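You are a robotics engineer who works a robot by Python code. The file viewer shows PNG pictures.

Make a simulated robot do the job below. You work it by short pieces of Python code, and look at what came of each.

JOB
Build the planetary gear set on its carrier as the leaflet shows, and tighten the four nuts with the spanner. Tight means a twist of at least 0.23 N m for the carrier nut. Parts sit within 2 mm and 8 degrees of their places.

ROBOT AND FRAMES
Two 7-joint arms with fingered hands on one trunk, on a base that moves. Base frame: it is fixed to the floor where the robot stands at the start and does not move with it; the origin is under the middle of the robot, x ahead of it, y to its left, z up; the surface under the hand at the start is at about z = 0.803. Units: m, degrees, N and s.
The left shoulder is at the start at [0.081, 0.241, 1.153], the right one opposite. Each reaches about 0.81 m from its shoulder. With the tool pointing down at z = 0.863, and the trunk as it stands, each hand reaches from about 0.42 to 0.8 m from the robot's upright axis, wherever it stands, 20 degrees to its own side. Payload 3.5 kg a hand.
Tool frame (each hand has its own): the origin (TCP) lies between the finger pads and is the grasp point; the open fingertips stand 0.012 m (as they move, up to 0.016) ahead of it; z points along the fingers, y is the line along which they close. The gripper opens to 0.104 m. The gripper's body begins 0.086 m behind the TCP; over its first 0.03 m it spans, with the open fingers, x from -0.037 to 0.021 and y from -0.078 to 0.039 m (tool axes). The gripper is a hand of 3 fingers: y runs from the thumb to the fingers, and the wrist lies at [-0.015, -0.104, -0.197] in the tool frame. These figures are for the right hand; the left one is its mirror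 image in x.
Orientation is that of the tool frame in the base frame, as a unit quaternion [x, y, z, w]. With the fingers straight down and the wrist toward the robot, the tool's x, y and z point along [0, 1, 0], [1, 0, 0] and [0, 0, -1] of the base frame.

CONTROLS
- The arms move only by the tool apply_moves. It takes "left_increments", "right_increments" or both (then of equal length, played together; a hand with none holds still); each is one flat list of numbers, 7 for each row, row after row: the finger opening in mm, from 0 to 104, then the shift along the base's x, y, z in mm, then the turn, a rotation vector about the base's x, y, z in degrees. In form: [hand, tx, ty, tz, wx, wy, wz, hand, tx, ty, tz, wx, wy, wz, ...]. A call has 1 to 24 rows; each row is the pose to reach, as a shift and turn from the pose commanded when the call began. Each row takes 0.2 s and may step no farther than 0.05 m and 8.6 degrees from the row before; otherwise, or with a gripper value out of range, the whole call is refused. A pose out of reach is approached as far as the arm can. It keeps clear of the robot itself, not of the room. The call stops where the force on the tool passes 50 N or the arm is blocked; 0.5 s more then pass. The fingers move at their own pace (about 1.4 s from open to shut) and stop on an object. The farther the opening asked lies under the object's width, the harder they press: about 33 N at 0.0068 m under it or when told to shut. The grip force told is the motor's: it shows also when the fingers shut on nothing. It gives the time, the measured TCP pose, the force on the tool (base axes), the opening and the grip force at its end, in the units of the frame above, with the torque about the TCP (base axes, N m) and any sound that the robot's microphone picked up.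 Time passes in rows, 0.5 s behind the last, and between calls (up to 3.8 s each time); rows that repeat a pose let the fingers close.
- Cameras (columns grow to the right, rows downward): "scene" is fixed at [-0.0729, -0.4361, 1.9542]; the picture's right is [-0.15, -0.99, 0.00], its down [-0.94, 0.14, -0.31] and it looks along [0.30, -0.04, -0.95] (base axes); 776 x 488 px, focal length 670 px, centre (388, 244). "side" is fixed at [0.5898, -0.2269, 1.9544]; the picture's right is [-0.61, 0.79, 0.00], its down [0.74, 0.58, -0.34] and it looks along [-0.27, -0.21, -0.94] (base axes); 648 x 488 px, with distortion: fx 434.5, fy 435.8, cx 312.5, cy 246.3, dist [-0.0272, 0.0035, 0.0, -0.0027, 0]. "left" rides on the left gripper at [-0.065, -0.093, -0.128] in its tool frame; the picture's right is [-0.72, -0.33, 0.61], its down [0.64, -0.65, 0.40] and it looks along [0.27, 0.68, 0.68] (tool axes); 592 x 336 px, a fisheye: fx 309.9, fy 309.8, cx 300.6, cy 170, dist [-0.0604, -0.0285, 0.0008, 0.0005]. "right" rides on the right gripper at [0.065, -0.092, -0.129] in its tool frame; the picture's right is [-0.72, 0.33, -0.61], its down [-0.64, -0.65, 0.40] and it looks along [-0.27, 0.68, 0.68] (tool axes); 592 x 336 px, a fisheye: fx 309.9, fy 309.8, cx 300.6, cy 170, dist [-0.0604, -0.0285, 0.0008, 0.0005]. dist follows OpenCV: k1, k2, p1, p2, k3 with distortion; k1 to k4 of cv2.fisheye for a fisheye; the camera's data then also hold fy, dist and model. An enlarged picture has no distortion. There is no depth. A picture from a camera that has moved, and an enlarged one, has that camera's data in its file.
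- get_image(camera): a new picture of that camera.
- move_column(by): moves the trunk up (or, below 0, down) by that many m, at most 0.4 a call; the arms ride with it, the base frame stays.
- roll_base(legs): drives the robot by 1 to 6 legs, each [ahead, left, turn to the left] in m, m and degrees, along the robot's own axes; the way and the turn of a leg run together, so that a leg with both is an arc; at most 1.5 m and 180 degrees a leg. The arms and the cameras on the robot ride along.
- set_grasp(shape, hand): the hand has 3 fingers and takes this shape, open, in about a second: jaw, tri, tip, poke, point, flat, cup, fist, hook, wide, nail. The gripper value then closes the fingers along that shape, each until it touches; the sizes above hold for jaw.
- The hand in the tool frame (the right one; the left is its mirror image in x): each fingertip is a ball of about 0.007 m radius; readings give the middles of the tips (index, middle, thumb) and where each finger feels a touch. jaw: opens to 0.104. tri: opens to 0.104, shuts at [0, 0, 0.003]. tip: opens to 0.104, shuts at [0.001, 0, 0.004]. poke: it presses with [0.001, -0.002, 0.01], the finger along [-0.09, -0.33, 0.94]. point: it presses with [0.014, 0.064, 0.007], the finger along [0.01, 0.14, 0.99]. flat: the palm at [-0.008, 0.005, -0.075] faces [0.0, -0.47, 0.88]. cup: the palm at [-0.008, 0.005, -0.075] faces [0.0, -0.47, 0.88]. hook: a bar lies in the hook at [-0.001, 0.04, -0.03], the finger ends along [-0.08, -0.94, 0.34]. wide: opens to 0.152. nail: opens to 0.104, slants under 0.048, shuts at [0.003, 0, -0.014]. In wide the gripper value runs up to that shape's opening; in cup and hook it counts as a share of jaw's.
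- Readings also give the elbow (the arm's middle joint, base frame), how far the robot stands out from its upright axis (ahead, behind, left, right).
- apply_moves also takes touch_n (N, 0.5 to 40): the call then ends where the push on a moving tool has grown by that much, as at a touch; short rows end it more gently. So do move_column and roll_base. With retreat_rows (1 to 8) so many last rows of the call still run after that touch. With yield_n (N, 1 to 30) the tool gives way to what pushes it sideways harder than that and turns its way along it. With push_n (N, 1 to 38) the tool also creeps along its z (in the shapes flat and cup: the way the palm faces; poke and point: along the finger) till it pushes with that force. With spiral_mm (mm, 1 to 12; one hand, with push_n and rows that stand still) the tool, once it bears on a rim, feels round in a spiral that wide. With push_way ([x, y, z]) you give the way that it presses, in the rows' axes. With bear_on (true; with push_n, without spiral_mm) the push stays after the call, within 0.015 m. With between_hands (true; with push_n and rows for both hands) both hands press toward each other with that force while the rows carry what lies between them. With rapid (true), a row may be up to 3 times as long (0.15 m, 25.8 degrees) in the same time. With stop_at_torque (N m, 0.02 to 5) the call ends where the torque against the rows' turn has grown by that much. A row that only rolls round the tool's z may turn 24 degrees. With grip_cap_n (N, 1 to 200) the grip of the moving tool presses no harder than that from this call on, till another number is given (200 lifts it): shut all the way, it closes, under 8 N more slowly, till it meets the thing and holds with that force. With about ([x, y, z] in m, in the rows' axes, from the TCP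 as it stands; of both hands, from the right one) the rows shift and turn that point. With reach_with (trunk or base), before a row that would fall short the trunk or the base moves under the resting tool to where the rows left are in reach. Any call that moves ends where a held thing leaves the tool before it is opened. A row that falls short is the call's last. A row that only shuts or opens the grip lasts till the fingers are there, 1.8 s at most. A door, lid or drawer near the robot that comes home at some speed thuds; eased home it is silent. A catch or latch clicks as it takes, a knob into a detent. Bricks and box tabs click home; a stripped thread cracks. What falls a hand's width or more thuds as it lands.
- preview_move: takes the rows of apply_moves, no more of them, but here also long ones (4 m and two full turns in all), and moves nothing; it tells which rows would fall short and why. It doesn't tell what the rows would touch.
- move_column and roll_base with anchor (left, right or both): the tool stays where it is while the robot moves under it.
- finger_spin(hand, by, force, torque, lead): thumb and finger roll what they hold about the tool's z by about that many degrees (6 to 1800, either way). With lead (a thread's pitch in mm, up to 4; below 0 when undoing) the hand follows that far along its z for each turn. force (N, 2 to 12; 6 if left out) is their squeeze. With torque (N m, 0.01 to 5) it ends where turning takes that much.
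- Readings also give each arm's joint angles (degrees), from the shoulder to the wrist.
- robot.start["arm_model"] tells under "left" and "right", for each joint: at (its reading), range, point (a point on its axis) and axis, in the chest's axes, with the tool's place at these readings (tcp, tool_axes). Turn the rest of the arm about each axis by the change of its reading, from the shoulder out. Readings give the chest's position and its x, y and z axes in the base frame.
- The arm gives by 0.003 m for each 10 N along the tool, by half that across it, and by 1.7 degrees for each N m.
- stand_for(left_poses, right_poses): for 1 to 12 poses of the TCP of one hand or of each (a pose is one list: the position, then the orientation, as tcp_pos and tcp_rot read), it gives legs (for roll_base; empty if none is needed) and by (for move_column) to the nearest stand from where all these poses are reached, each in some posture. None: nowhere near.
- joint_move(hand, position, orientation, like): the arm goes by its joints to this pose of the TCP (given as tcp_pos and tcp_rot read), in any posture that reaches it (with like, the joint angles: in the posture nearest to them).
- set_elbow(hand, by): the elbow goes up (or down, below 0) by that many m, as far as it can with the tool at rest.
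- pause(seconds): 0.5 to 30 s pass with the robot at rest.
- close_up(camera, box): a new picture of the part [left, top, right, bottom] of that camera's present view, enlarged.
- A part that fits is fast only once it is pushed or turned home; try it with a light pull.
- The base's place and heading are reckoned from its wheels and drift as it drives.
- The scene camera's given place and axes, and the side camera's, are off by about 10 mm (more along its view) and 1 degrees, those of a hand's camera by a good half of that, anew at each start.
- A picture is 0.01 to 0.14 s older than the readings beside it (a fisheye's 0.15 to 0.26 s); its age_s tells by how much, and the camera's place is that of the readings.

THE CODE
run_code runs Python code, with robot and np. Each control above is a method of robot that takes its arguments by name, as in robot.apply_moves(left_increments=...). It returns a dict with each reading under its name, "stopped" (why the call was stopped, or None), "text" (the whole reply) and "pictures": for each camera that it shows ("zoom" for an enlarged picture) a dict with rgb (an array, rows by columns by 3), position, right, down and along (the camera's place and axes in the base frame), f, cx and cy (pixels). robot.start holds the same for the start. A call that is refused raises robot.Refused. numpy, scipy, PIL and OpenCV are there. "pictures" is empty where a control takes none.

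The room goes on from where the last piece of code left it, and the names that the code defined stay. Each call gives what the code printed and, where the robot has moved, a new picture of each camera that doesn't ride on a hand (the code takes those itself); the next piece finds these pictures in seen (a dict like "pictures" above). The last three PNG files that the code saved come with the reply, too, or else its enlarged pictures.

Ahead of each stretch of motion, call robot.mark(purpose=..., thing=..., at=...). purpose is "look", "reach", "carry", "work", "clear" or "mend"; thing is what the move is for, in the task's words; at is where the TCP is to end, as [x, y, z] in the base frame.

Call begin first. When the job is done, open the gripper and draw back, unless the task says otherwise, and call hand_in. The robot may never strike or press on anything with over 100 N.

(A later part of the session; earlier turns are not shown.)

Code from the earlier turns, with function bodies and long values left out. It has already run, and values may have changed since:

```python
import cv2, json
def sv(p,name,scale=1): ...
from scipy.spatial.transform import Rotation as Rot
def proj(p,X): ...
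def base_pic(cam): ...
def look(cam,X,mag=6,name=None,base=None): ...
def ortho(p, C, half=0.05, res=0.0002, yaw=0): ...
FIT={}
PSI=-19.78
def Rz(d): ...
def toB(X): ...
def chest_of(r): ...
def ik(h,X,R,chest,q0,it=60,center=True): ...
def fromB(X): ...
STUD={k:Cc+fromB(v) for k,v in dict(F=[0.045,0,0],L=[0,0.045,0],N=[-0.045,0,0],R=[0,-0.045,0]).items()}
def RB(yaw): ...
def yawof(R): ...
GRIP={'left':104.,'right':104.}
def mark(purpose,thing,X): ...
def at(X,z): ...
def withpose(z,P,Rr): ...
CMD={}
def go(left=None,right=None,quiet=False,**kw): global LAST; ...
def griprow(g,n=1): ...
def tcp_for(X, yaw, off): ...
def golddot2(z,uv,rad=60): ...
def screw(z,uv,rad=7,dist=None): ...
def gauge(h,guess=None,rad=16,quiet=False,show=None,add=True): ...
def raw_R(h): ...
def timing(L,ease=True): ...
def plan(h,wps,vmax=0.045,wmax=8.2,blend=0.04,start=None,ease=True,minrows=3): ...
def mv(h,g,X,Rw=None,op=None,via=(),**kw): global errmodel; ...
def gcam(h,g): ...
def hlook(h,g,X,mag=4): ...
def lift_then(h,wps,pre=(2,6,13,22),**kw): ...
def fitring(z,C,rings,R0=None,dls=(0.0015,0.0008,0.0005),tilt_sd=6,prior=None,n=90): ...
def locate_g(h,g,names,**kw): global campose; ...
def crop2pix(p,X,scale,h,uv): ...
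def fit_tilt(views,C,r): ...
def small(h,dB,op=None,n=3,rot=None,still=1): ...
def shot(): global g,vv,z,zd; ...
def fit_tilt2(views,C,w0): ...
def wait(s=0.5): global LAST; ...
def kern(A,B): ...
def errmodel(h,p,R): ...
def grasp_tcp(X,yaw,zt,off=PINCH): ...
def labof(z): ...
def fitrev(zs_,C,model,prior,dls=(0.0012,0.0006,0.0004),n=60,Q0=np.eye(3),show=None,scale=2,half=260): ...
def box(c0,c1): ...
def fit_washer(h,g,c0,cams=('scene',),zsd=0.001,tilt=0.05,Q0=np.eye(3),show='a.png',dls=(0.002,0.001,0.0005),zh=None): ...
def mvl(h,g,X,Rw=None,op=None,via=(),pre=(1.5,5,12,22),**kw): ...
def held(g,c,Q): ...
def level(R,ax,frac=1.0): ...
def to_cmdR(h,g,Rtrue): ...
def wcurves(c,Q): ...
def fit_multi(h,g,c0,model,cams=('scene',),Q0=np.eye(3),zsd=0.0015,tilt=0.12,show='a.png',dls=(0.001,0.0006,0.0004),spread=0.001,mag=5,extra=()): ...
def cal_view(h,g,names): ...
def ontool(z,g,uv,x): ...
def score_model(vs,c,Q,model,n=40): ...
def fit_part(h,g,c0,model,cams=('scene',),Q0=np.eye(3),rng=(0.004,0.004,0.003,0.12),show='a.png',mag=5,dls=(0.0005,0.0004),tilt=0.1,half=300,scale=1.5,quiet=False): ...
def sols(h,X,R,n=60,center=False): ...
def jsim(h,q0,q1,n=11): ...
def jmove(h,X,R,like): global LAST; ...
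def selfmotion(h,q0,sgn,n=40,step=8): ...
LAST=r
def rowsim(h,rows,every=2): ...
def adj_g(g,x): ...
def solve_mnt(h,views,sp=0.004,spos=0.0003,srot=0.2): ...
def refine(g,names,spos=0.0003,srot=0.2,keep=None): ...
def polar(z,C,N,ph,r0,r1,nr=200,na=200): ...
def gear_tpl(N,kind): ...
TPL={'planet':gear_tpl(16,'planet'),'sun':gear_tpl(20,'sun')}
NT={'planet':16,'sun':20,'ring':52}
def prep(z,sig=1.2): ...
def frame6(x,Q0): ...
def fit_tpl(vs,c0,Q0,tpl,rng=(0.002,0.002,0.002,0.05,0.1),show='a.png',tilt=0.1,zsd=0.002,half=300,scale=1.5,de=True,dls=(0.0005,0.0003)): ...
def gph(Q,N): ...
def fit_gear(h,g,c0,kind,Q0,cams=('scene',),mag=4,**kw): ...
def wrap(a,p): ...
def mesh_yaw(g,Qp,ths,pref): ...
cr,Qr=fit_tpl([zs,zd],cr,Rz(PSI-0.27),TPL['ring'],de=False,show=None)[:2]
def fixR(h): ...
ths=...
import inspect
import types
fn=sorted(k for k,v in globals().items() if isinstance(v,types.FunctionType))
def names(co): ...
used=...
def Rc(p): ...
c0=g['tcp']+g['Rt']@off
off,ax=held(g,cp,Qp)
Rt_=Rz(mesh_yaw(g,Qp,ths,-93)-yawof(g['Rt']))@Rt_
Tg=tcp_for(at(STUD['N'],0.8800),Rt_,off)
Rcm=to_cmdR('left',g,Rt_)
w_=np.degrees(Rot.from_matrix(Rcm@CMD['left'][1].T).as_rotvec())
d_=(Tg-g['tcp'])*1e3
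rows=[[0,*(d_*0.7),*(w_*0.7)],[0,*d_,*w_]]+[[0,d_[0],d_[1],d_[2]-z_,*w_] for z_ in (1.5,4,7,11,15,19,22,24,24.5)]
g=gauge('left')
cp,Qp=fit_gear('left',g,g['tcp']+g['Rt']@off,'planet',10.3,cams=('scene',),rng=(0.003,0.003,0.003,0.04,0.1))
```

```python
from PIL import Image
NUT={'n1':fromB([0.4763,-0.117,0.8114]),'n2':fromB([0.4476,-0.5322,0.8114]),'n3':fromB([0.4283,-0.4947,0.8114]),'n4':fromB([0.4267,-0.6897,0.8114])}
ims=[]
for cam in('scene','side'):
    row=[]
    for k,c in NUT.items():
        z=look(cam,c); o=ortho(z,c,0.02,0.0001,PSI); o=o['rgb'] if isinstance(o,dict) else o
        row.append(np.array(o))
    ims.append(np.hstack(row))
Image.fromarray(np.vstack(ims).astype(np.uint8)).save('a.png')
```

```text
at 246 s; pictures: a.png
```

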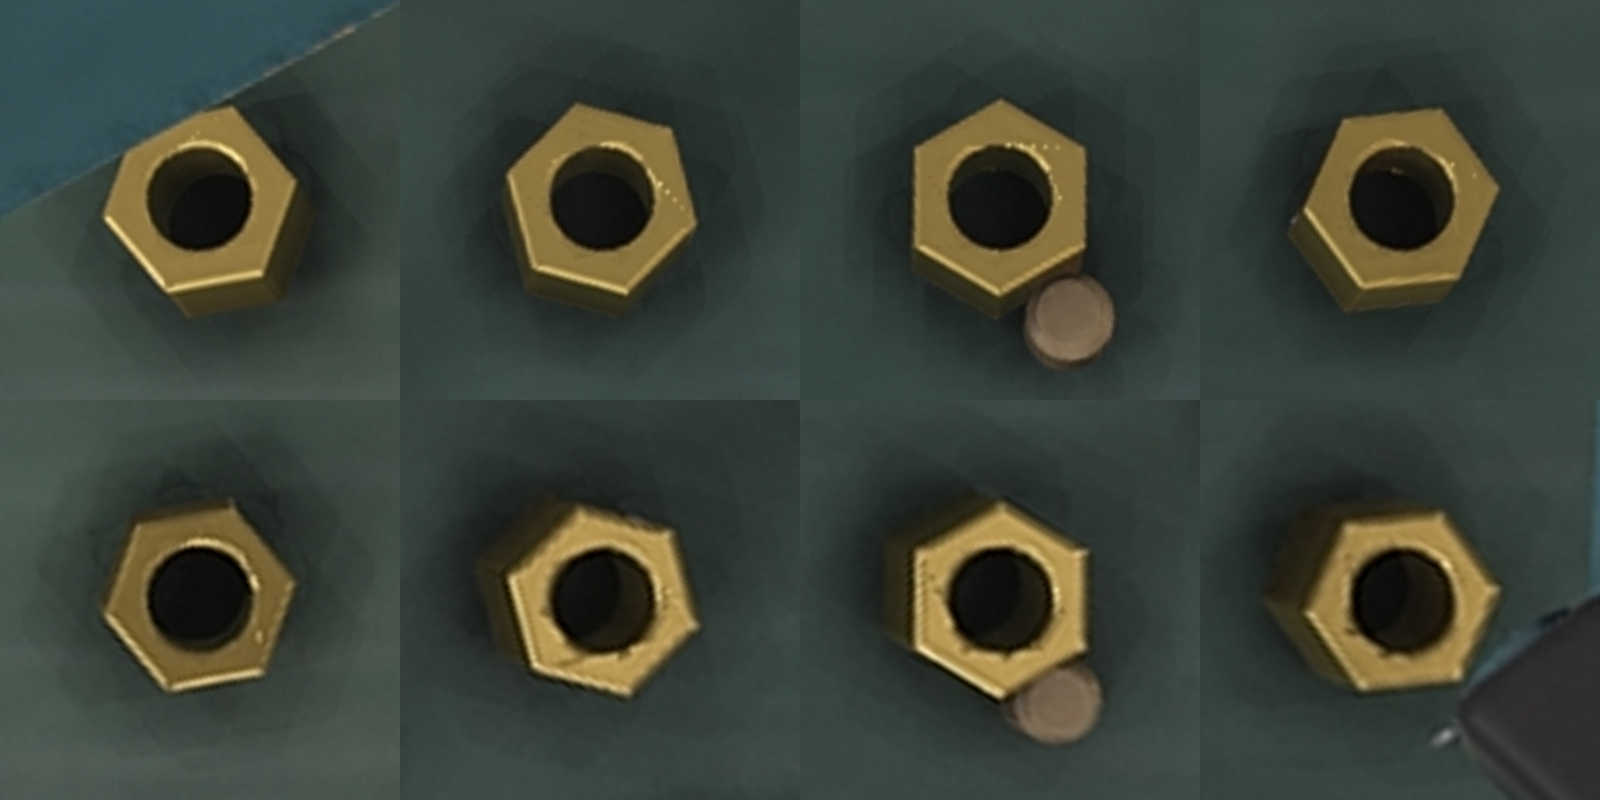

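```python
def hex_tpl(af=0.0170,rb=0.0051):
    P=[];T_=[]
    for k in range(6):
        a=np.pi/3*k; er=np.array([np.cos(a),np.sin(a),0]); et=np.array([-np.sin(a),np.cos(a),0])
        for s in np.linspace(-0.004,0.004,9): P.append(er*af/2+et*s); T_.append(et)
    for a in np.linspace(0,2*np.pi,30,endpoint=False): P.append([rb*np.cos(a),rb*np.sin(a),0]); T_.append([-np.sin(a),np.cos(a),0])
    return np.array(P),np.array(T_,float)
TPL['nut']=hex_tpl(); NT['nut']=6
NQ={}
pics=[]
for k,ph in(('n1',10),('n2',-15),('n3',30),('n4',7)):
    c,Q=fit_gear(None,None,NUT[k],'nut',ph,cams=('scene','side'),rng=(0.001,0.001,0.001,0.01,0.15),half=90,tilt=0.01,zsd=0.0005)
    NUT[k]=c; NQ[k]=Q; pics.append(np.array(Image.open('a.png')))
Image.fromarray(np.vstack([np.hstack(pics[:2]),np.hstack(pics[2:])])).resize((1440,720)).save('a.png')
```

```text
nut B [ 476.3  -116.97  811.44] axis [-0.005 -0.007] phase 10.16 ([78, 84], 0.096)
 nut B [ 447.57 -532.29  811.69] axis [-0.026 -0.004] phase -15.12 ([84, 83], 0.098)
 nut B [ 428.43 -494.63  811.43] axis [-0.029  0.005] phase 29.82 ([84, 84], 0.093)
 nut B [ 426.64 -689.7   811.79] axis [-0.034  0.005] phase 6.46 ([84, 84], 0.096)
at 246 s; pictures: a.png
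```

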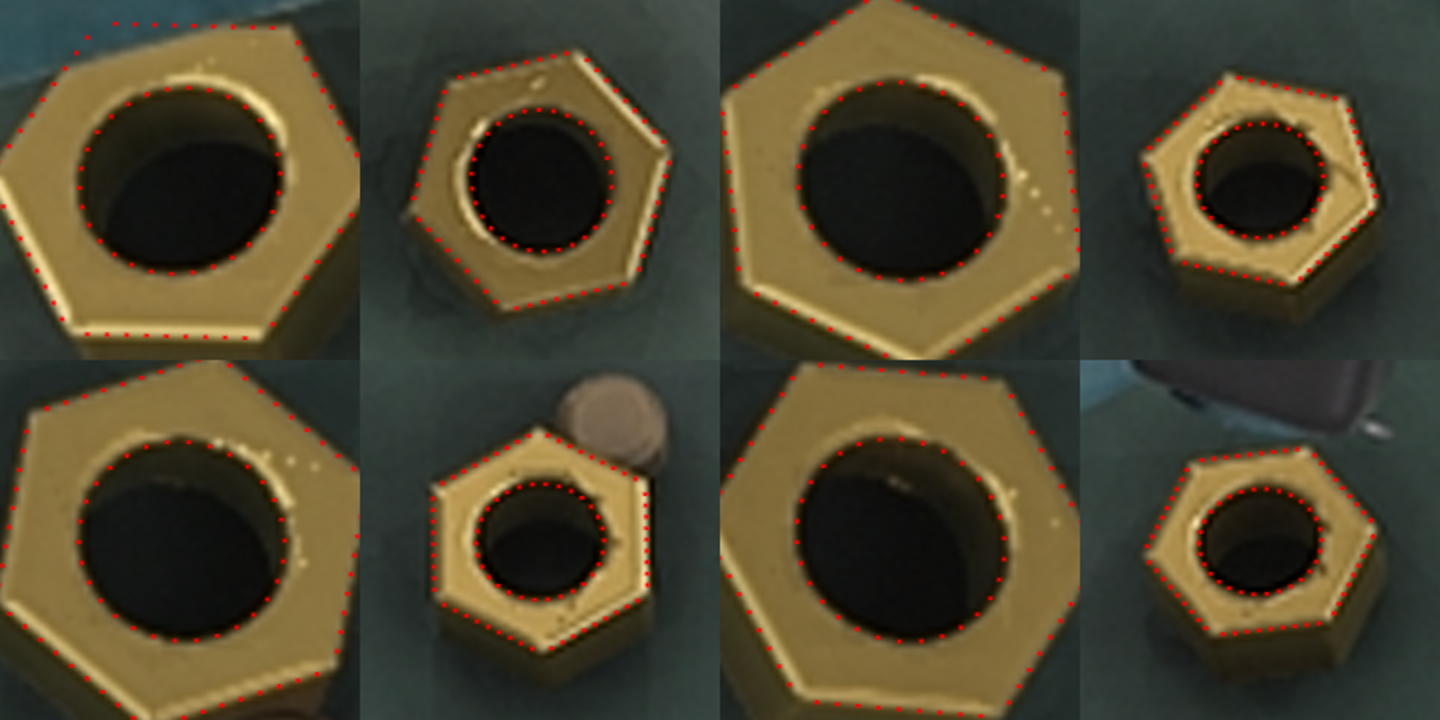

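```python
Xp=at(NUT['n1'],0.865)
mark('clear','planet gear',Xp)
GRIP['left']=53.
rows=mv('left',g,Xp,-49.8,53,via=[(at(g['tcp'],0.905),None,53,0.012),(at(Xp,0.905),-49.8,53,0.05)],vmax=0.04)
rows=np.vstack([griprow(53,2),[[53,0,0,2,0,0,0]],rows])
print(len(rows)); print(np.round(rows[:8],1))
r=go(left=rows)
g=gauge('left')
for k in 'NLFR':
    fit_gear(None,None,at(STUD[k],0.856),'planet',10.3,cams=('scene','side'),rng=(0.001,0.001,0.002,0.02,0.08),show='a.png' if k=='N' else None,tilt=0.01)
cs2,Qs=fit_gear(None,None,at(FIT['C'],0.856),'sun',0.75,cams=('scene','side'),rng=(0.001,0.001,0.002,0.02,0.06),show='b.png',tilt=0.01)
```

```text
14
[[53.   0.   0.   0.   0.   0.   0. ]
 [53.   0.   0.   0.   0.   0.   0. ]
 [53.   0.   0.   2.   0.   0.   0. ]
 [53.   0.   0.  16.6  0.   0.   0. ]
 [53.   0.7  1.4 49.5 -0.  -0.   0.3]
 [53.  16.1 32.9 54.7 -0.  -0.2  7. ]
 [53.  32.2 66.  54.7 -0.  -0.4 14.2]
 [53.  48.4 99.1 54.8 -0.  -0.6 21.3]]
  read-cmd [-1.6  0.4  1.3]
left t=250.0 B=[ 475.  -116.4  865.9] yaw=-49.7 tilt=[-0.   0.3] F=[-0.7  0.3 -0.8] T=[0.02 0.01 0.02] open=53.4 gf=0.1 q=[66.2, 67.6, -66.4, 114.6, 80.3, -51.3, -7.8]
  > left joints allow a turn about the tool's z of: [170.0, -150.0]
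 gauge {'scene': 4, 'side': 4} rms px 0.18 TRUE [ 476.08 -116.09  865.85] yaw -49.82 | -read [ 2.7 -4.5 -3.6] -fk [ 1.3 -5.  -3.3] -cmd [ 1.1 -4.1 -2.4]
 planet B [ 452.77 -346.64  856.47] axis [ 0.002 -0.001] phase 9.63 ([154, 150], 0.082)
 planet B [ 497.72 -301.91  856.49] axis [ 0.002 -0.006] phase 10.64 ([157, 153], 0.079)
 planet B [ 542.   -346.95  856.49] axis [ 0.    -0.003] phase 10.09 ([156, 156], 0.08)
 planet B [ 497.87 -392.04  856.38] axis [ 0.004 -0.001] phase 9.28 ([157, 149], 0.089)
 sun B [ 497.42 -346.94  856.9 ] axis [ 0.009 -0.01 ] phase 0.61 ([104, 123], 0.175)
at 250 s; pictures: scene, side, a.png, b.png
```

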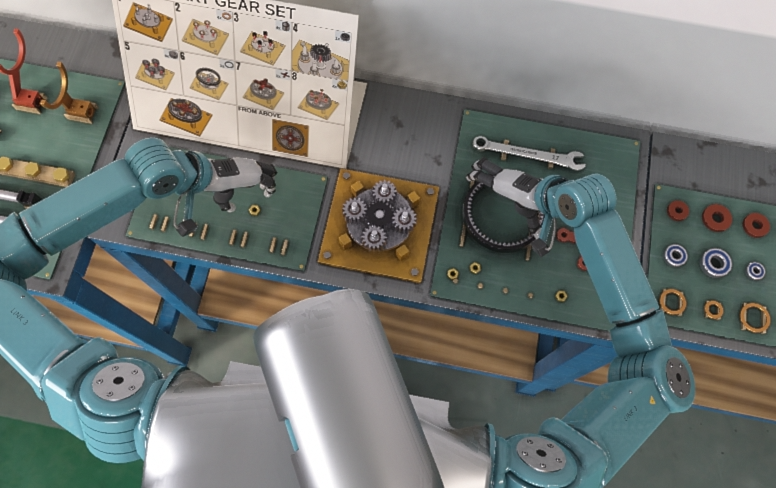

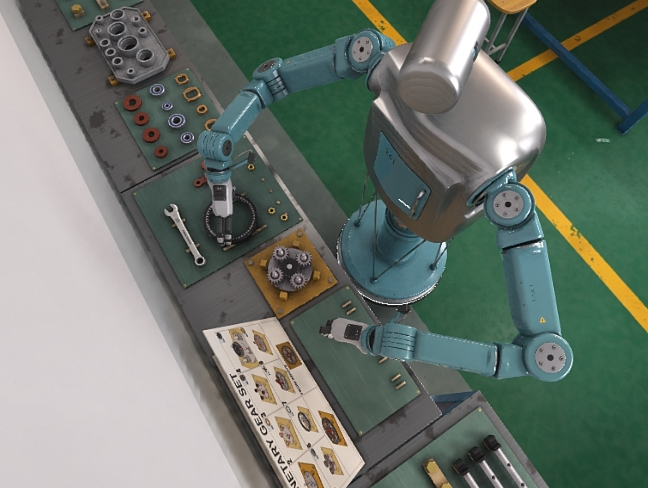

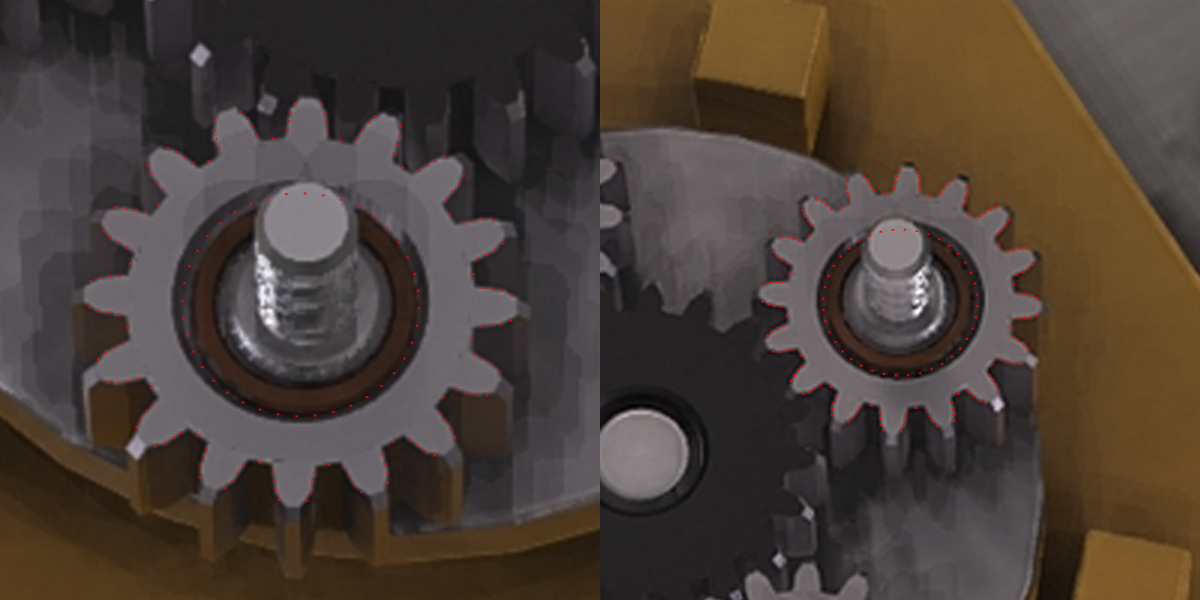

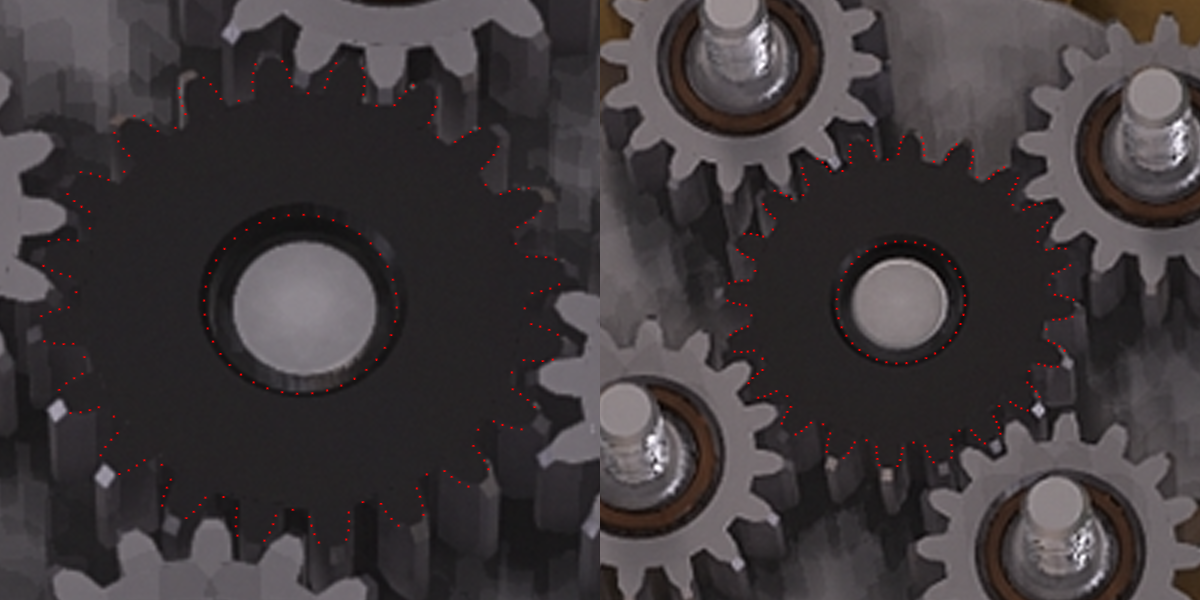

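```python
gr=gauge('right')
cr,Qr=fit_gear('right',gr,cr,'ring',Qr,cams=('scene','side'),mag=1.5,rng=(0.002,0.002,0.002,0.01,0.02),half=380,scale=1)
p=base_pic('right'); sv(p,'b.png',2.5)
tips=np.array(LAST['right_fingertips']); tw_=gr['tcp']+tips@gr['Rt'].T
print('tip r',np.round(np.linalg.norm((tw_-cr)[:,:2],axis=1)*1e3,1),'z',np.round(tw_[:,2]*1e3,1))
```

```text
gauge {'scene': 4, 'side': 4} rms px 0.13 TRUE [ 559.88 -565.74  835.45] yaw 55.01 | -read [ 1.8 -7.  -4.5] -fk [ 0.9 -6.4 -3. ] -cmd [ 1.4 -6.5 -4. ]
 ring B [ 560.03 -567.31  831.27] axis [0.001 0.001] phase -0.3 off [-1.02 -1.2   4.19] ax [-0.001  0.002] ([318, 289, 350], 0.123)
tip r [83.4 85.3 81.5] z [850.2 849.1 850.3]
at 250 s; pictures: b.png
```

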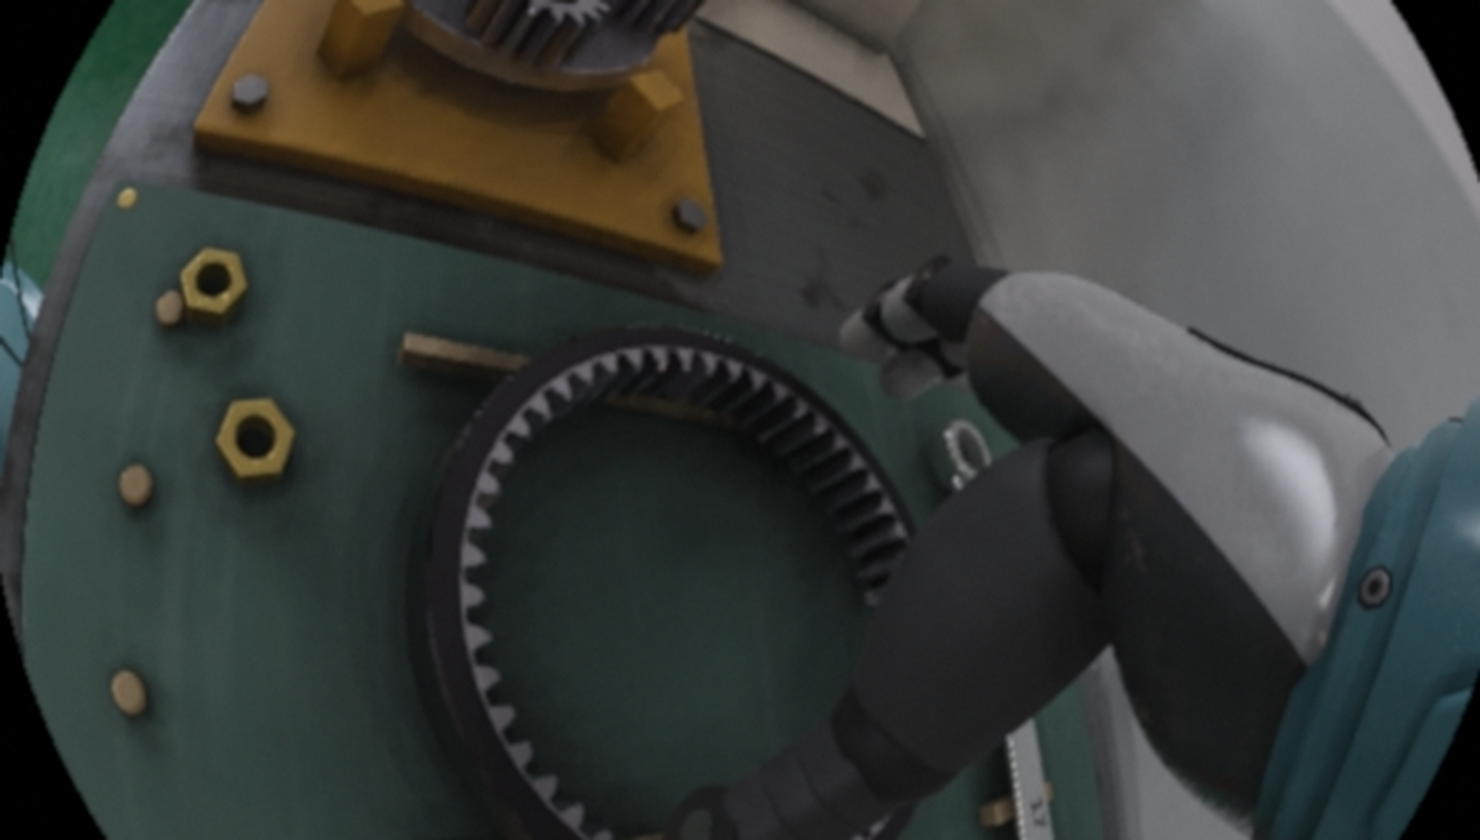

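```python
dxy=gr['Rt']@np.array([0,-1.0,0])
Xg=gr['tcp']+dxy/1e3+np.array([0,0,-0.026])
mark('reach','ring gear',Xg)
rows=[[152,dxy[0]*f_,dxy[1]*f_,-z_,0,0,0] for f_,z_ in((0.7,4),(1,9),(1,13),(1,17),(1,21),(1,24.5),(1,26))]
r=go(right=rows,touch_n=9)
print(np.round(np.array(r['right_fingertips'])*1e3,1))
gr=gauge('right')
cr,Qr=fit_gear('right',gr,cr,'ring',Qr,cams=('scene','side'),mag=1.5,rng=(0.002,0.002,0.002,0.01,0.02),half=380,scale=1,show=None)
tips=np.array(LAST['right_fingertips']); tw_=gr['tcp']+tips@gr['Rt'].T
print('tip r',np.round(np.linalg.norm((tw_-cr)[:,:2],axis=1)*1e3,1),'z',np.round(tw_[:,2]*1e3,1))
p=base_pic('right'); sv(p,'b.png',2.5)
sv(np.hstack([cv2.resize(look(cm,tw_[i])['rgb'][40:440,120:520],(400,400)) for cm in('scene','side') for i in(0,2)]),'a.png')
```

```text
(resync)
  read-cmd [-0.3 -1.1  5.7]
right t=252.3 B=[ 558.6 -567.5  815.6] yaw=54.9 tilt=[-0.8  0.2] F=[-0.9 -2.7  3.7] T=[-0.18  0.11  0.  ] open=151.7 gf=0.1 q=[51.0, 41.5, -42.0, 91.7, 69.2, -66.1, -23.9]
  > right_touch: [[0.0067, 0.076, -0.0158], -, [0.0002, -0.0751, -0.0134]]
  > right joints allow a turn about the tool's z of: [110.0, -90.0]
  > stopped in row 7 (right hand): the force on the tool changed by as much as was asked; the commanded pose now lies on the row's line, as far along as the tool got
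  STOPPED stopped in row 7 (right hand): the force on the tool changed by as much as was asked; the commanded pose now lies on the row's line, as far along as the tool got
[[  5.7  83.4 -15.4]
 [-11.   83.5 -13.6]
 [  1.2 -84.4 -14.7]]
 gauge {'scene': 4, 'side': 4} rms px 0.14 TRUE [ 558.53 -568.53  815.65] yaw 54.9 | -read [ 0.9 -7.3 -3.6] -fk [ 0.3 -6.3 -3.3] -cmd [ 0.6 -6.8 -3.4]
 ring B [ 560.04 -567.29  831.41] axis [0.002 0.001] phase -0.3 off [ -0.6    1.69 -15.78] ax [-0.006 -0.011] ([319, 279, 350], 0.111)
tip r [81.9 82.4 86.1] z [829.9 828.2 831.4]
at 252 s; pictures: scene, side, b.png, a.png
```

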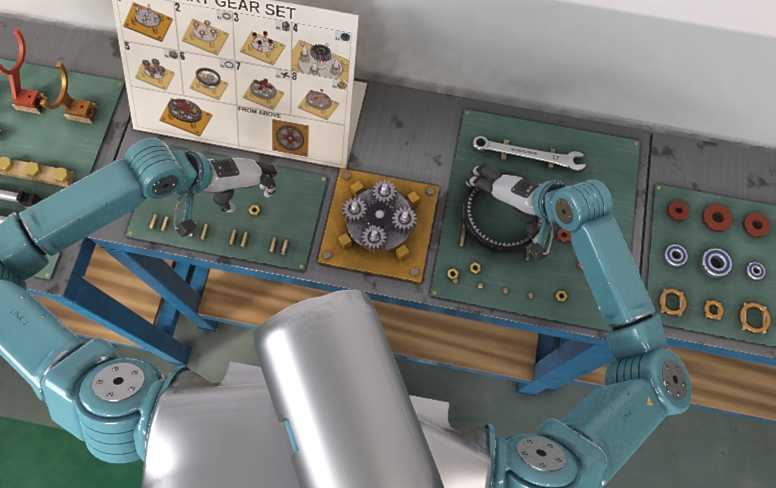

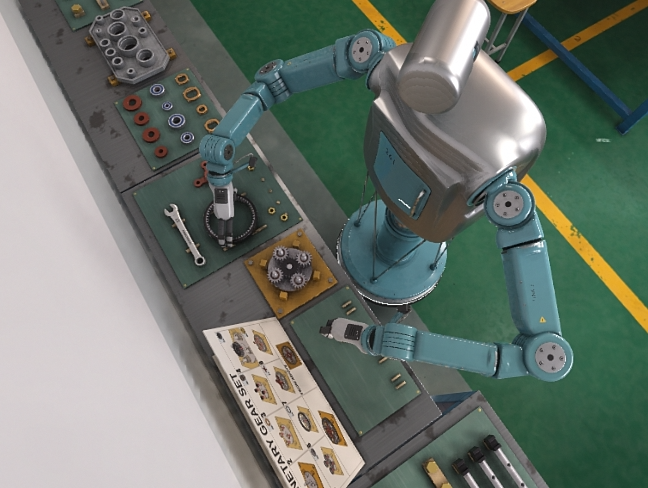

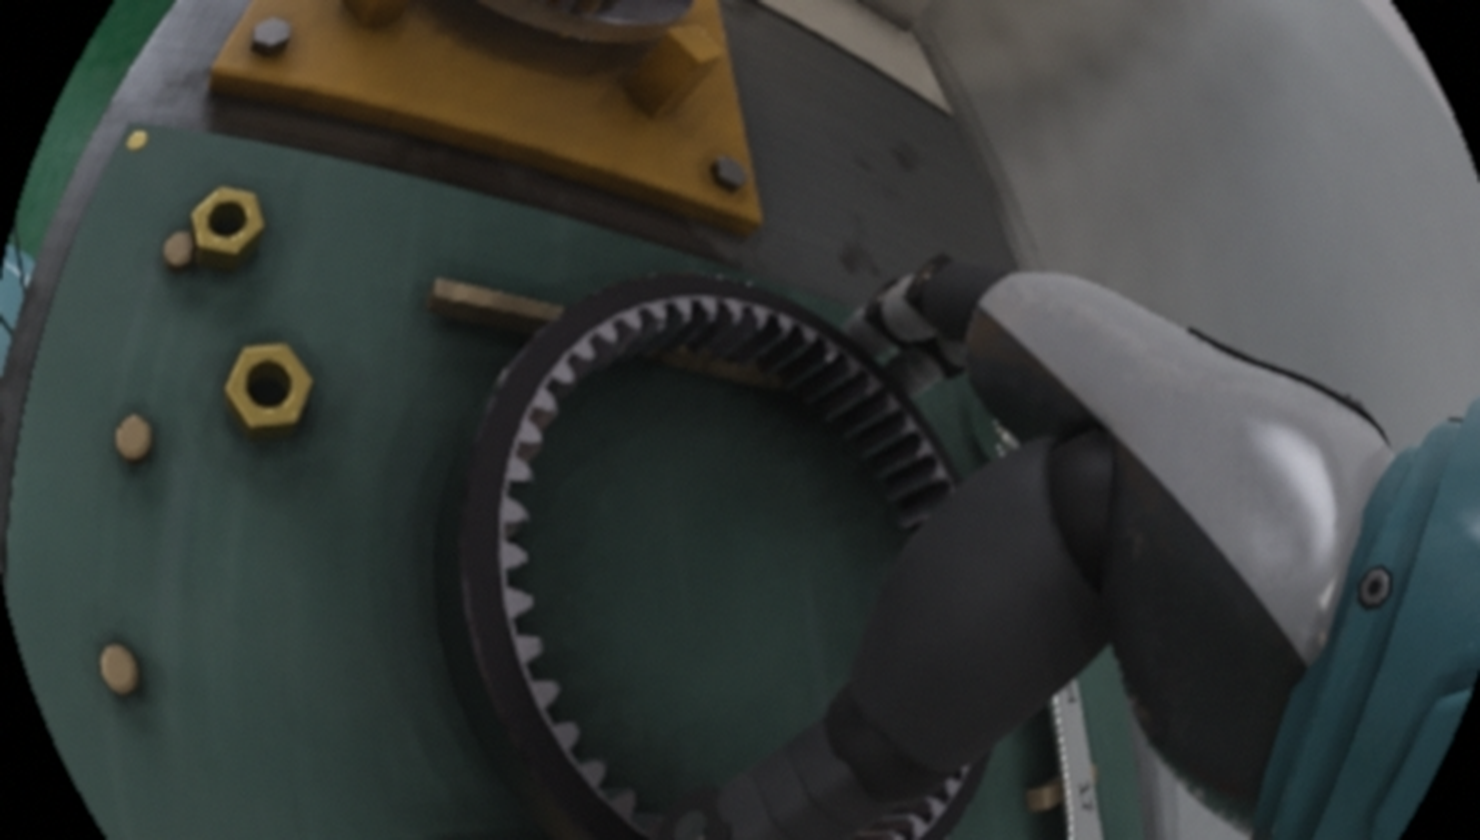

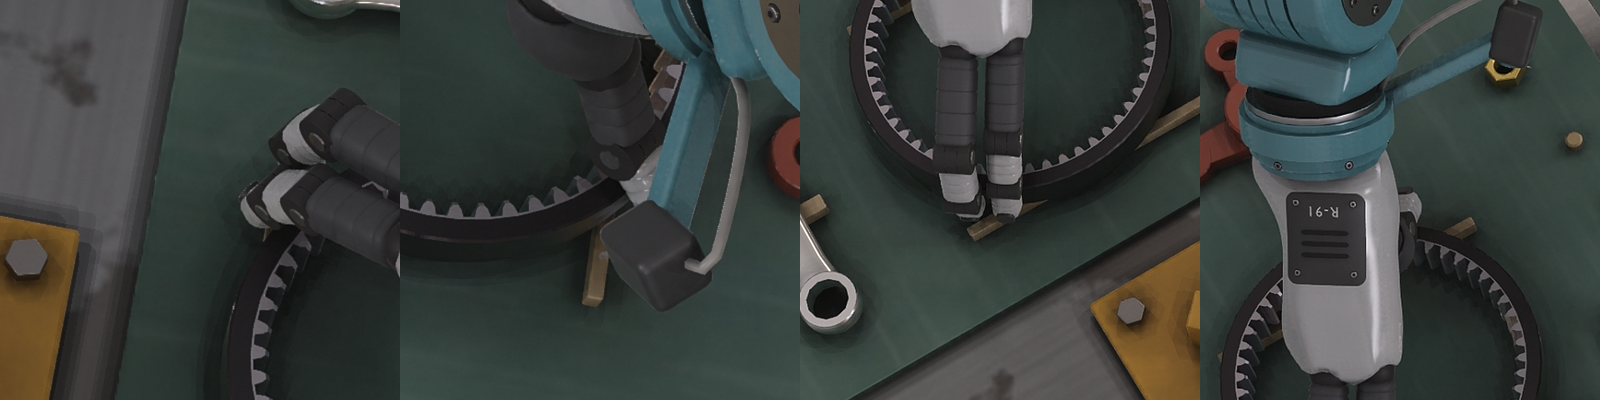

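```python
z1=hlook('left',g,tw_[2],6); z2=hlook('left',g,tw_[0],6); z3=hlook('right',gr,tw_[2],3); z4=hlook('right',gr,tw_[0],4)
print(proj(withpose(base_pic('left'),*gcam('left',g)),tw_))
sv(np.vstack([np.hstack([z1['rgb'],z2['rgb']]),np.hstack([z3['rgb'],z4['rgb']])]),'a.png',1.3)
p=base_pic('left'); sv(p,'b.png',2)
```

```text
[[305.3612 -15.9724]
 [300.5568 -14.9572]
 [360.1109 -67.2326]]
at 252 s; pictures: a.png, b.png
```

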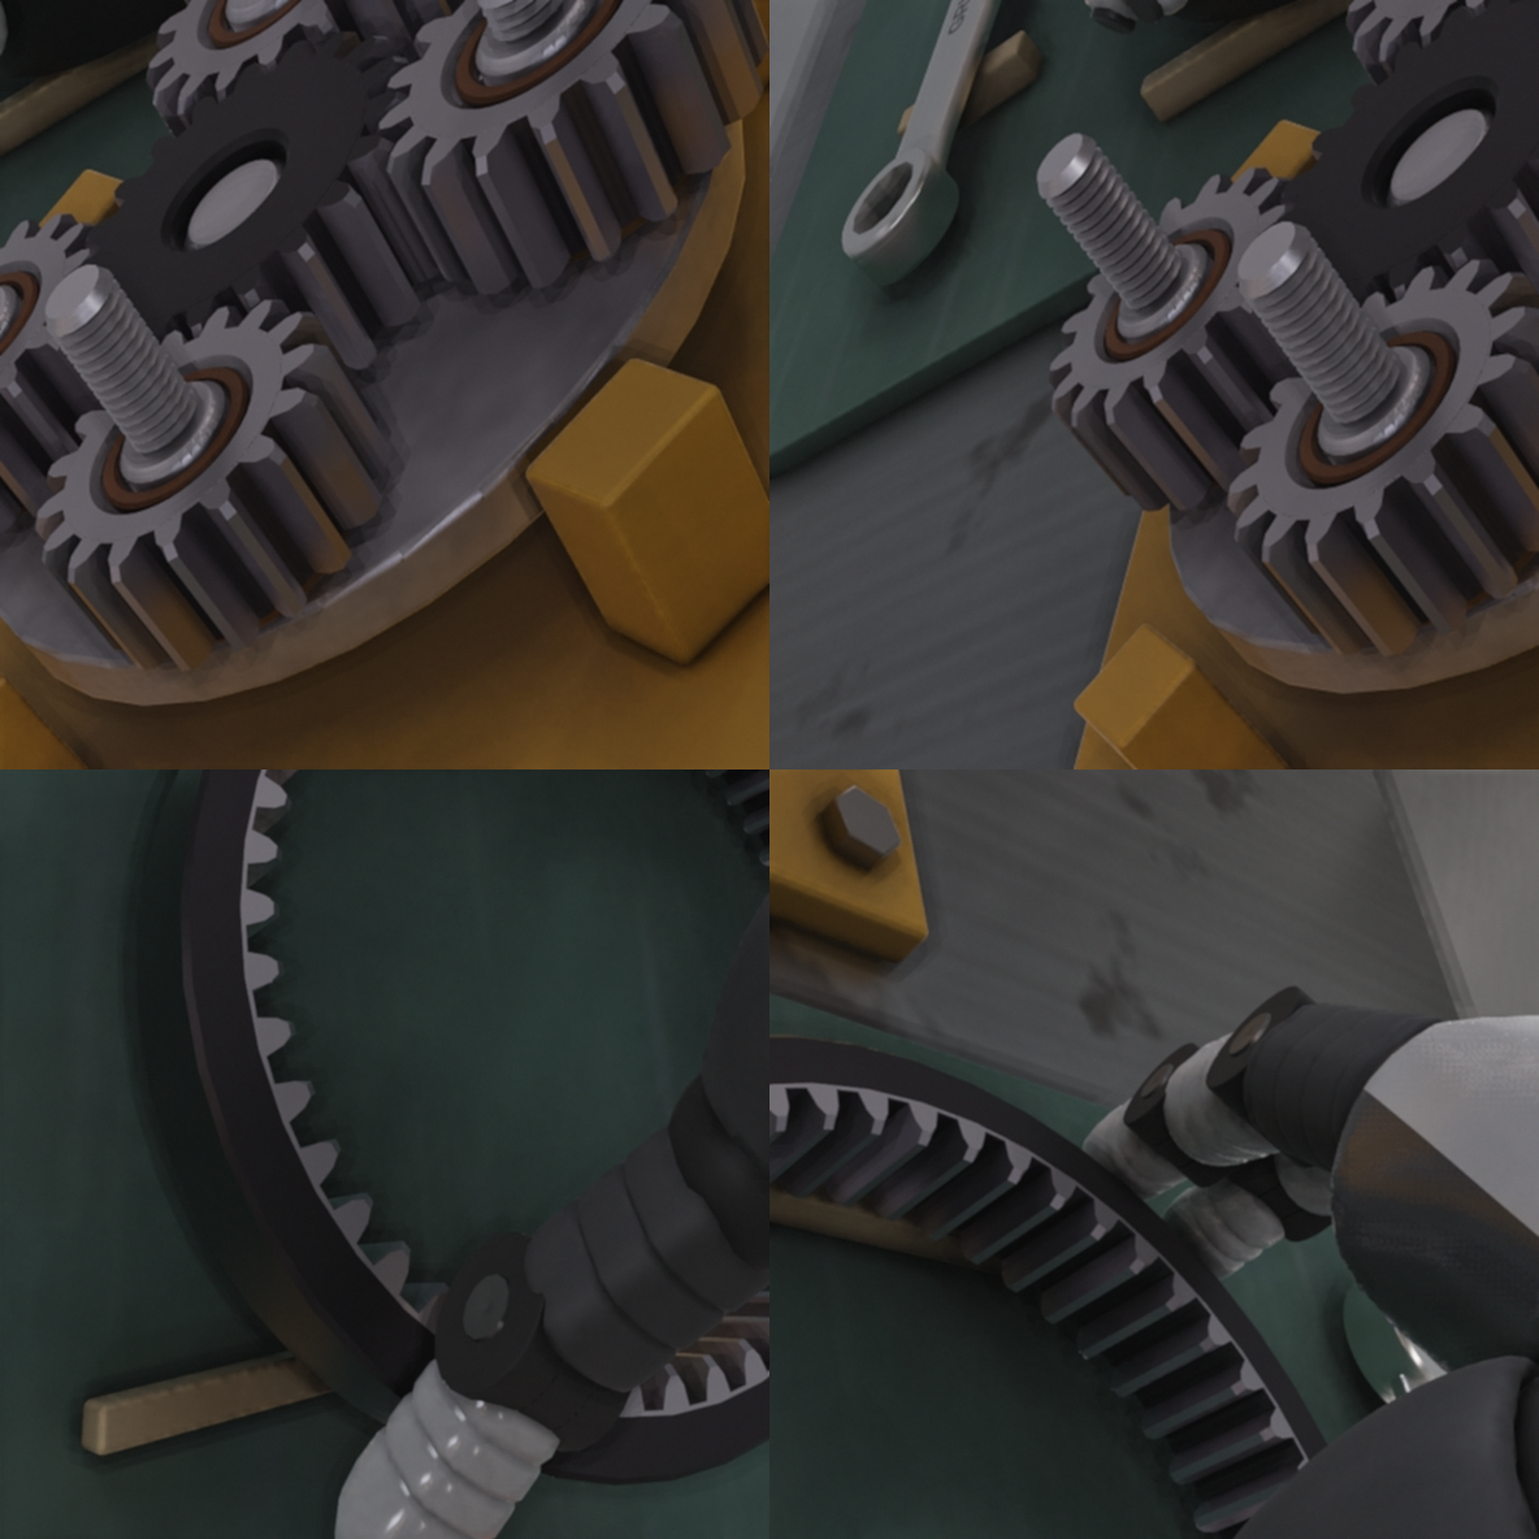

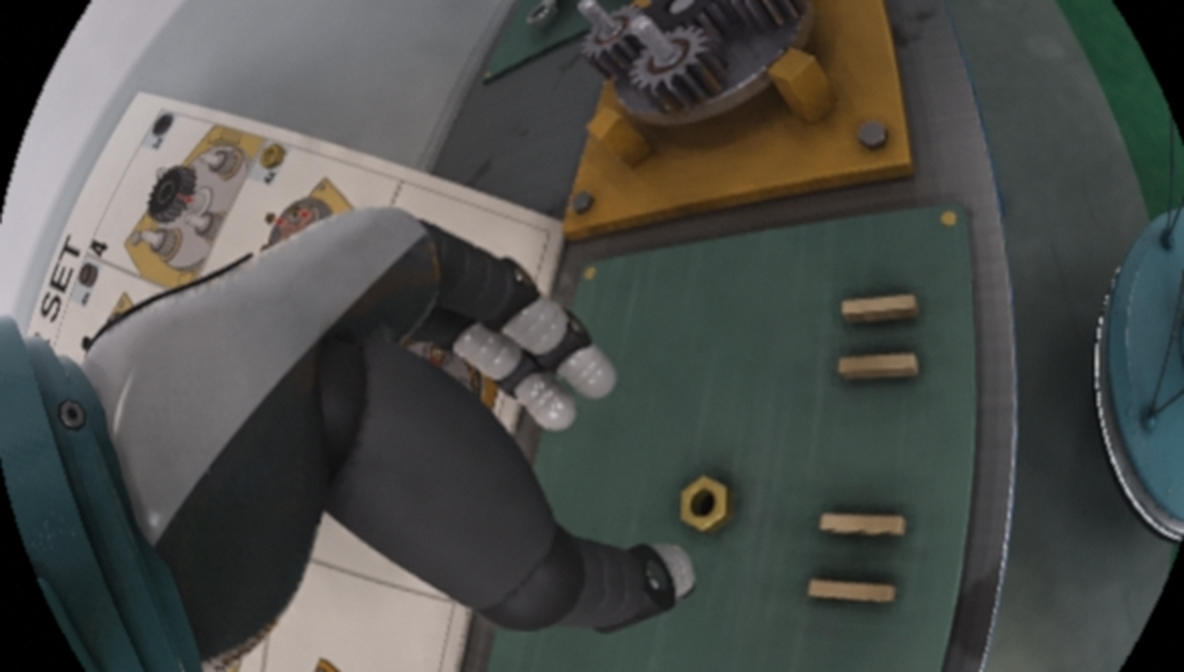

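```python
print(z3['rgb'].shape)
for nm,z_,uv,xs in(('IP',z3,(487/1.3,1305/1.3-592),(0.008,0.010,0.012)),('DIP',z4,(1152/1.3-592,1083/1.3-592),(0.012,0.014,0.016)),('PIP',z4,(1248/1.3-592,1040/1.3-592),(0.012,0.015,0.018))):
    for x_ in xs: print(nm,x_,np.round(ontool(z_,gr,uv,x_),1))
ip=gr['tcp']+gr['Rt']@np.array([0,-0.075,-0.025])
a=look('scene',ip); b=look('side',ip)
sv(np.hstack([a['rgb'][100:400,150:500],cv2.resize(b['rgb'][140:340,200:433],(350,300))]),'a.png',2.3)
```

```text
(592, 592, 3)
IP 0.008 [  8.  -63.9 -26.4]
IP 0.01 [ 10.  -64.9 -29.8]
IP 0.012 [ 12.  -65.9 -33.1]
DIP 0.012 [ 12.   90.2 -23.7]
DIP 0.014 [ 14.   84.  -27.4]
DIP 0.016 [ 16.   77.8 -31.1]
PIP 0.012 [ 12.   80.9 -44.1]
PIP 0.015 [ 15.   72.1 -48.6]
PIP 0.018 [ 18.   63.2 -53.1]
at 252 s; pictures: a.png
```

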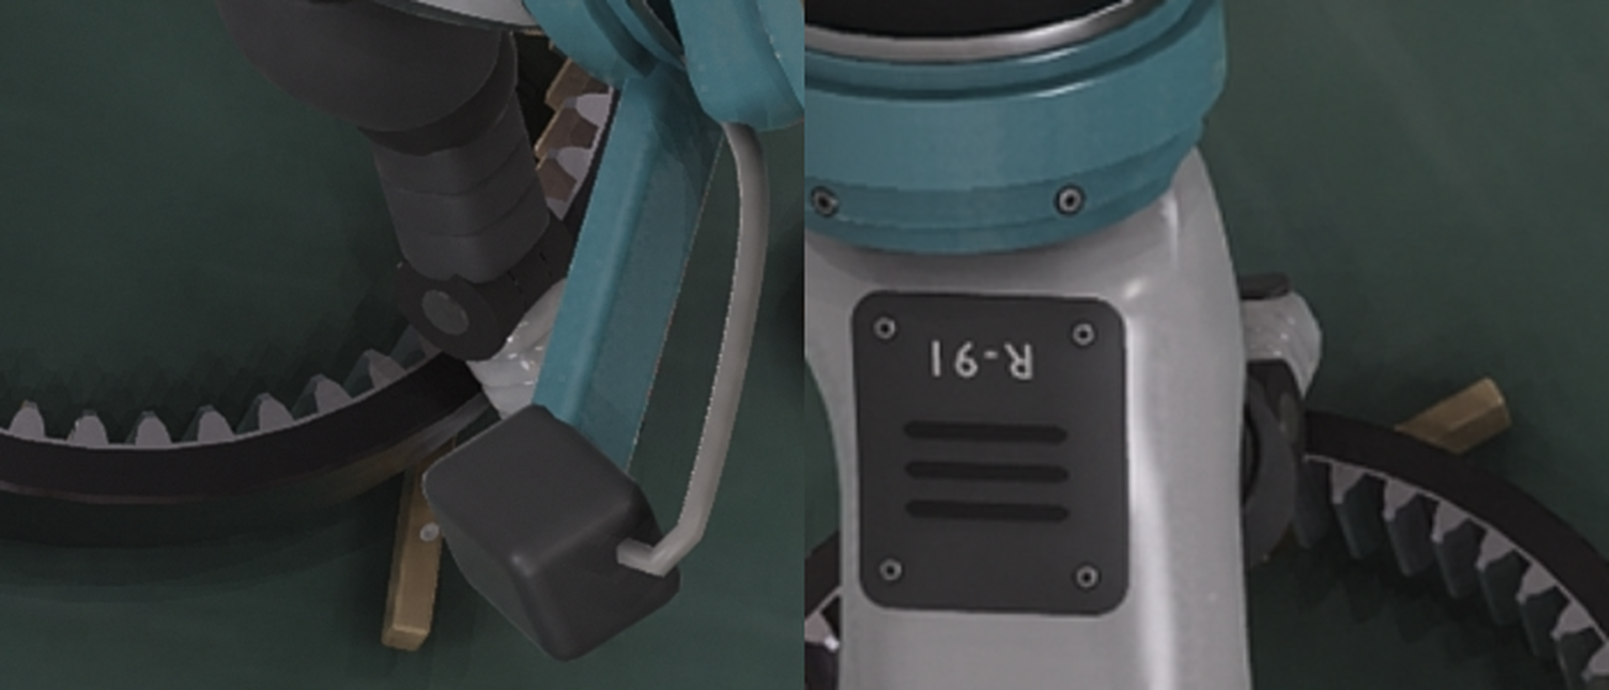

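```python
def vpose(h,C,phi,rho=15,half=0.0415,clr=0.0,zc=-0.0084,toe=0.0):
    """pose of a hand whose thumb and index tips lie on the ring's outer wall (C = ring top centre)"""
    s=1 if h=='left' else -1
    th=np.array([0,-half,0.003]); ix=np.array([-s*0.006,half,0.004])
    yaw=phi+s*(4.0-toe)
    R_=RB(yaw); R_=Rot.from_rotvec(-s*np.radians(rho)*R_[:,1]).as_matrix()@R_
    a,b=R_@th,R_@ix; m=(a+b)/2; t=(b-a)[:2]; L=np.linalg.norm(t)/2; t=t/(2*L); n=s*np.array([-t[1],t[0],0])
    Xm=np.array(C)+n*(np.sqrt(0.083**2-L**2)+clr)+[0,0,zc]
    return Xm-m,R_
CF=at(FIT['C'],0.856)
chs=chest_of(LAST)
X_,R_=vpose('left',cr,0); print('check z axis (left should lean to -v):',toB(R_[:,2]), toB(X_))
X_,R_=vpose('right',cr,0); print(toB(R_[:,2]), toB(X_))
for rho in(15,25):
  for phi in(-21,-14,-7,0,7):
    out=[]
    for h in('left','right'):
        q=np.array(LAST[h+'_joint angles'])
        for C in(cr,CF+[0,0,0.05]):
            X_,R_=vpose(h,C,phi,rho)
            # walk there in steps
            p0_,R0__=CMD[h]; qq=q.copy()
            for f_ in np.linspace(0.1,1,10):
                Rf=Rot.from_rotvec(Rot.from_matrix(R_@R0__.T).as_rotvec()*f_).as_matrix()@R0__
                qq,e,m,j,el_=ik(h,p0_+(X_-p0_)*f_,Rf,chs,qq,it=10,center=False)
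            out.append(f"{h[0]} {np.round(qq).astype(int).tolist()} m{m:.0f}j{j} e{e:.3f}")
    print(rho,phi,*out,sep='\n     ')
```

```text
check z axis (left should lean to -v): [ 0.0181 -0.2582 -0.9659] [ 0.56   -0.4917  0.8256]
[ 0.0181  0.2582 -0.9659] [ 0.56   -0.6429  0.8256]
15
     -21
     l [71, -6, -71, 61, 36, -57, 53] m17j2 e0.000
     l [70, 39, -66, 112, 51, -67, 55] m32j4 e0.000
     r [27, 45, -25, 117, 23, -78, 67] m27j4 e0.000
     r [45, 13, -49, 126, 2, -115, 81] m0j6 e0.016
15
     -14
     l [69, -5, -71, 66, 29, -63, 63] m18j2 e0.000
     l [69, 39, -65, 116, 45, -72, 64] m28j4 e0.000
     r [29, 47, -25, 113, 30, -72, 60] m31j4 e0.000
     r [45, 16, -47, 126, 8, -111, 76] m4j6 e0.000
15
     -7
     l [67, -6, -71, 69, 23, -69, 72] m17j2 e0.000
     l [67, 38, -65, 120, 39, -79, 73] m24j4 e0.000
     r [31, 49, -26, 109, 37, -67, 51] m35j4 e0.000
     r [46, 19, -46, 125, 15, -105, 71] m10j6 e0.000
15
     0
     l [65, -7, -71, 72, 18, -75, 80] m16j2 e0.000
     l [66, 37, -65, 123, 35, -86, 82] m21j4 e0.000
     r [34, 49, -27, 105, 44, -63, 41] m39j4 e0.000
     r [48, 22, -44, 123, 21, -99, 65] m16j6 e0.000
15
     7
     l [64, -9, -71, 72, 13, -81, 87] m14j2 e0.000
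     l [65, 34, -66, 125, 31, -93, 89] m19j4 e0.000
     r [38, 49, -29, 99, 52, -61, 30] m45j4 e0.000
     r [49, 24, -43, 120, 27, -93, 59] m22j6 e0.000
25
     -21
     l [68, -2, -69, 63, 43, -50, 51] m21j2 e0.000
     l [68, 43, -64, 110, 59, -57, 52] m34j4 e0.000
     r [19, 46, -17, 117, 28, -66, 68] m27j4 e0.000
     r [37, 16, -44, 131, 1, -107, 82] m8j6 e0.000
25
     -14
     l [65, -1, -68, 69, 32, -55, 64] m22j2 e0.000
     l [65, 44, -63, 115, 50, -61, 64] m29j4 e0.000
     r [22, 49, -19, 112, 36, -61, 60] m32j4 e0.000
     r [38, 19, -42, 130, 9, -101, 78] m14j4 e0.000
25
     -7
     l [63, -1, -68, 74, 23, -61, 74] m22j2 e0.000
     l [63, 44, -62, 120, 42, -67, 75] m24j4 e0.000
     r [26, 51, -21, 107, 46, -57, 49] m37j4 e0.000
     r [40, 23, -40, 128, 17, -95, 73] m16j4 e0.000
25
     0
     l [61, -2, -68, 78, 16, -67, 83] m21j2 e0.000
     l [61, 42, -62, 125, 36, -74, 84] m19j4 e0.000
     r [30, 51, -24, 101, 55, -54, 37] m43j4 e0.000
     r [41, 25, -39, 125, 25, -89, 67] m19j4 e0.000
25
     7
     l [59, -4, -68, 80, 10, -74, 91] m19j2 e0.000
     l [60, 40, -62, 128, 29, -82, 92] m16j4 e0.000
     r [35, 50, -26, 95, 64, -54, 24] m49j4 e0.000
     r [44, 27, -38, 121, 32, -83, 60] m23j4 e0.000
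at 252 s; pictures: none, as the robot has not moved
```

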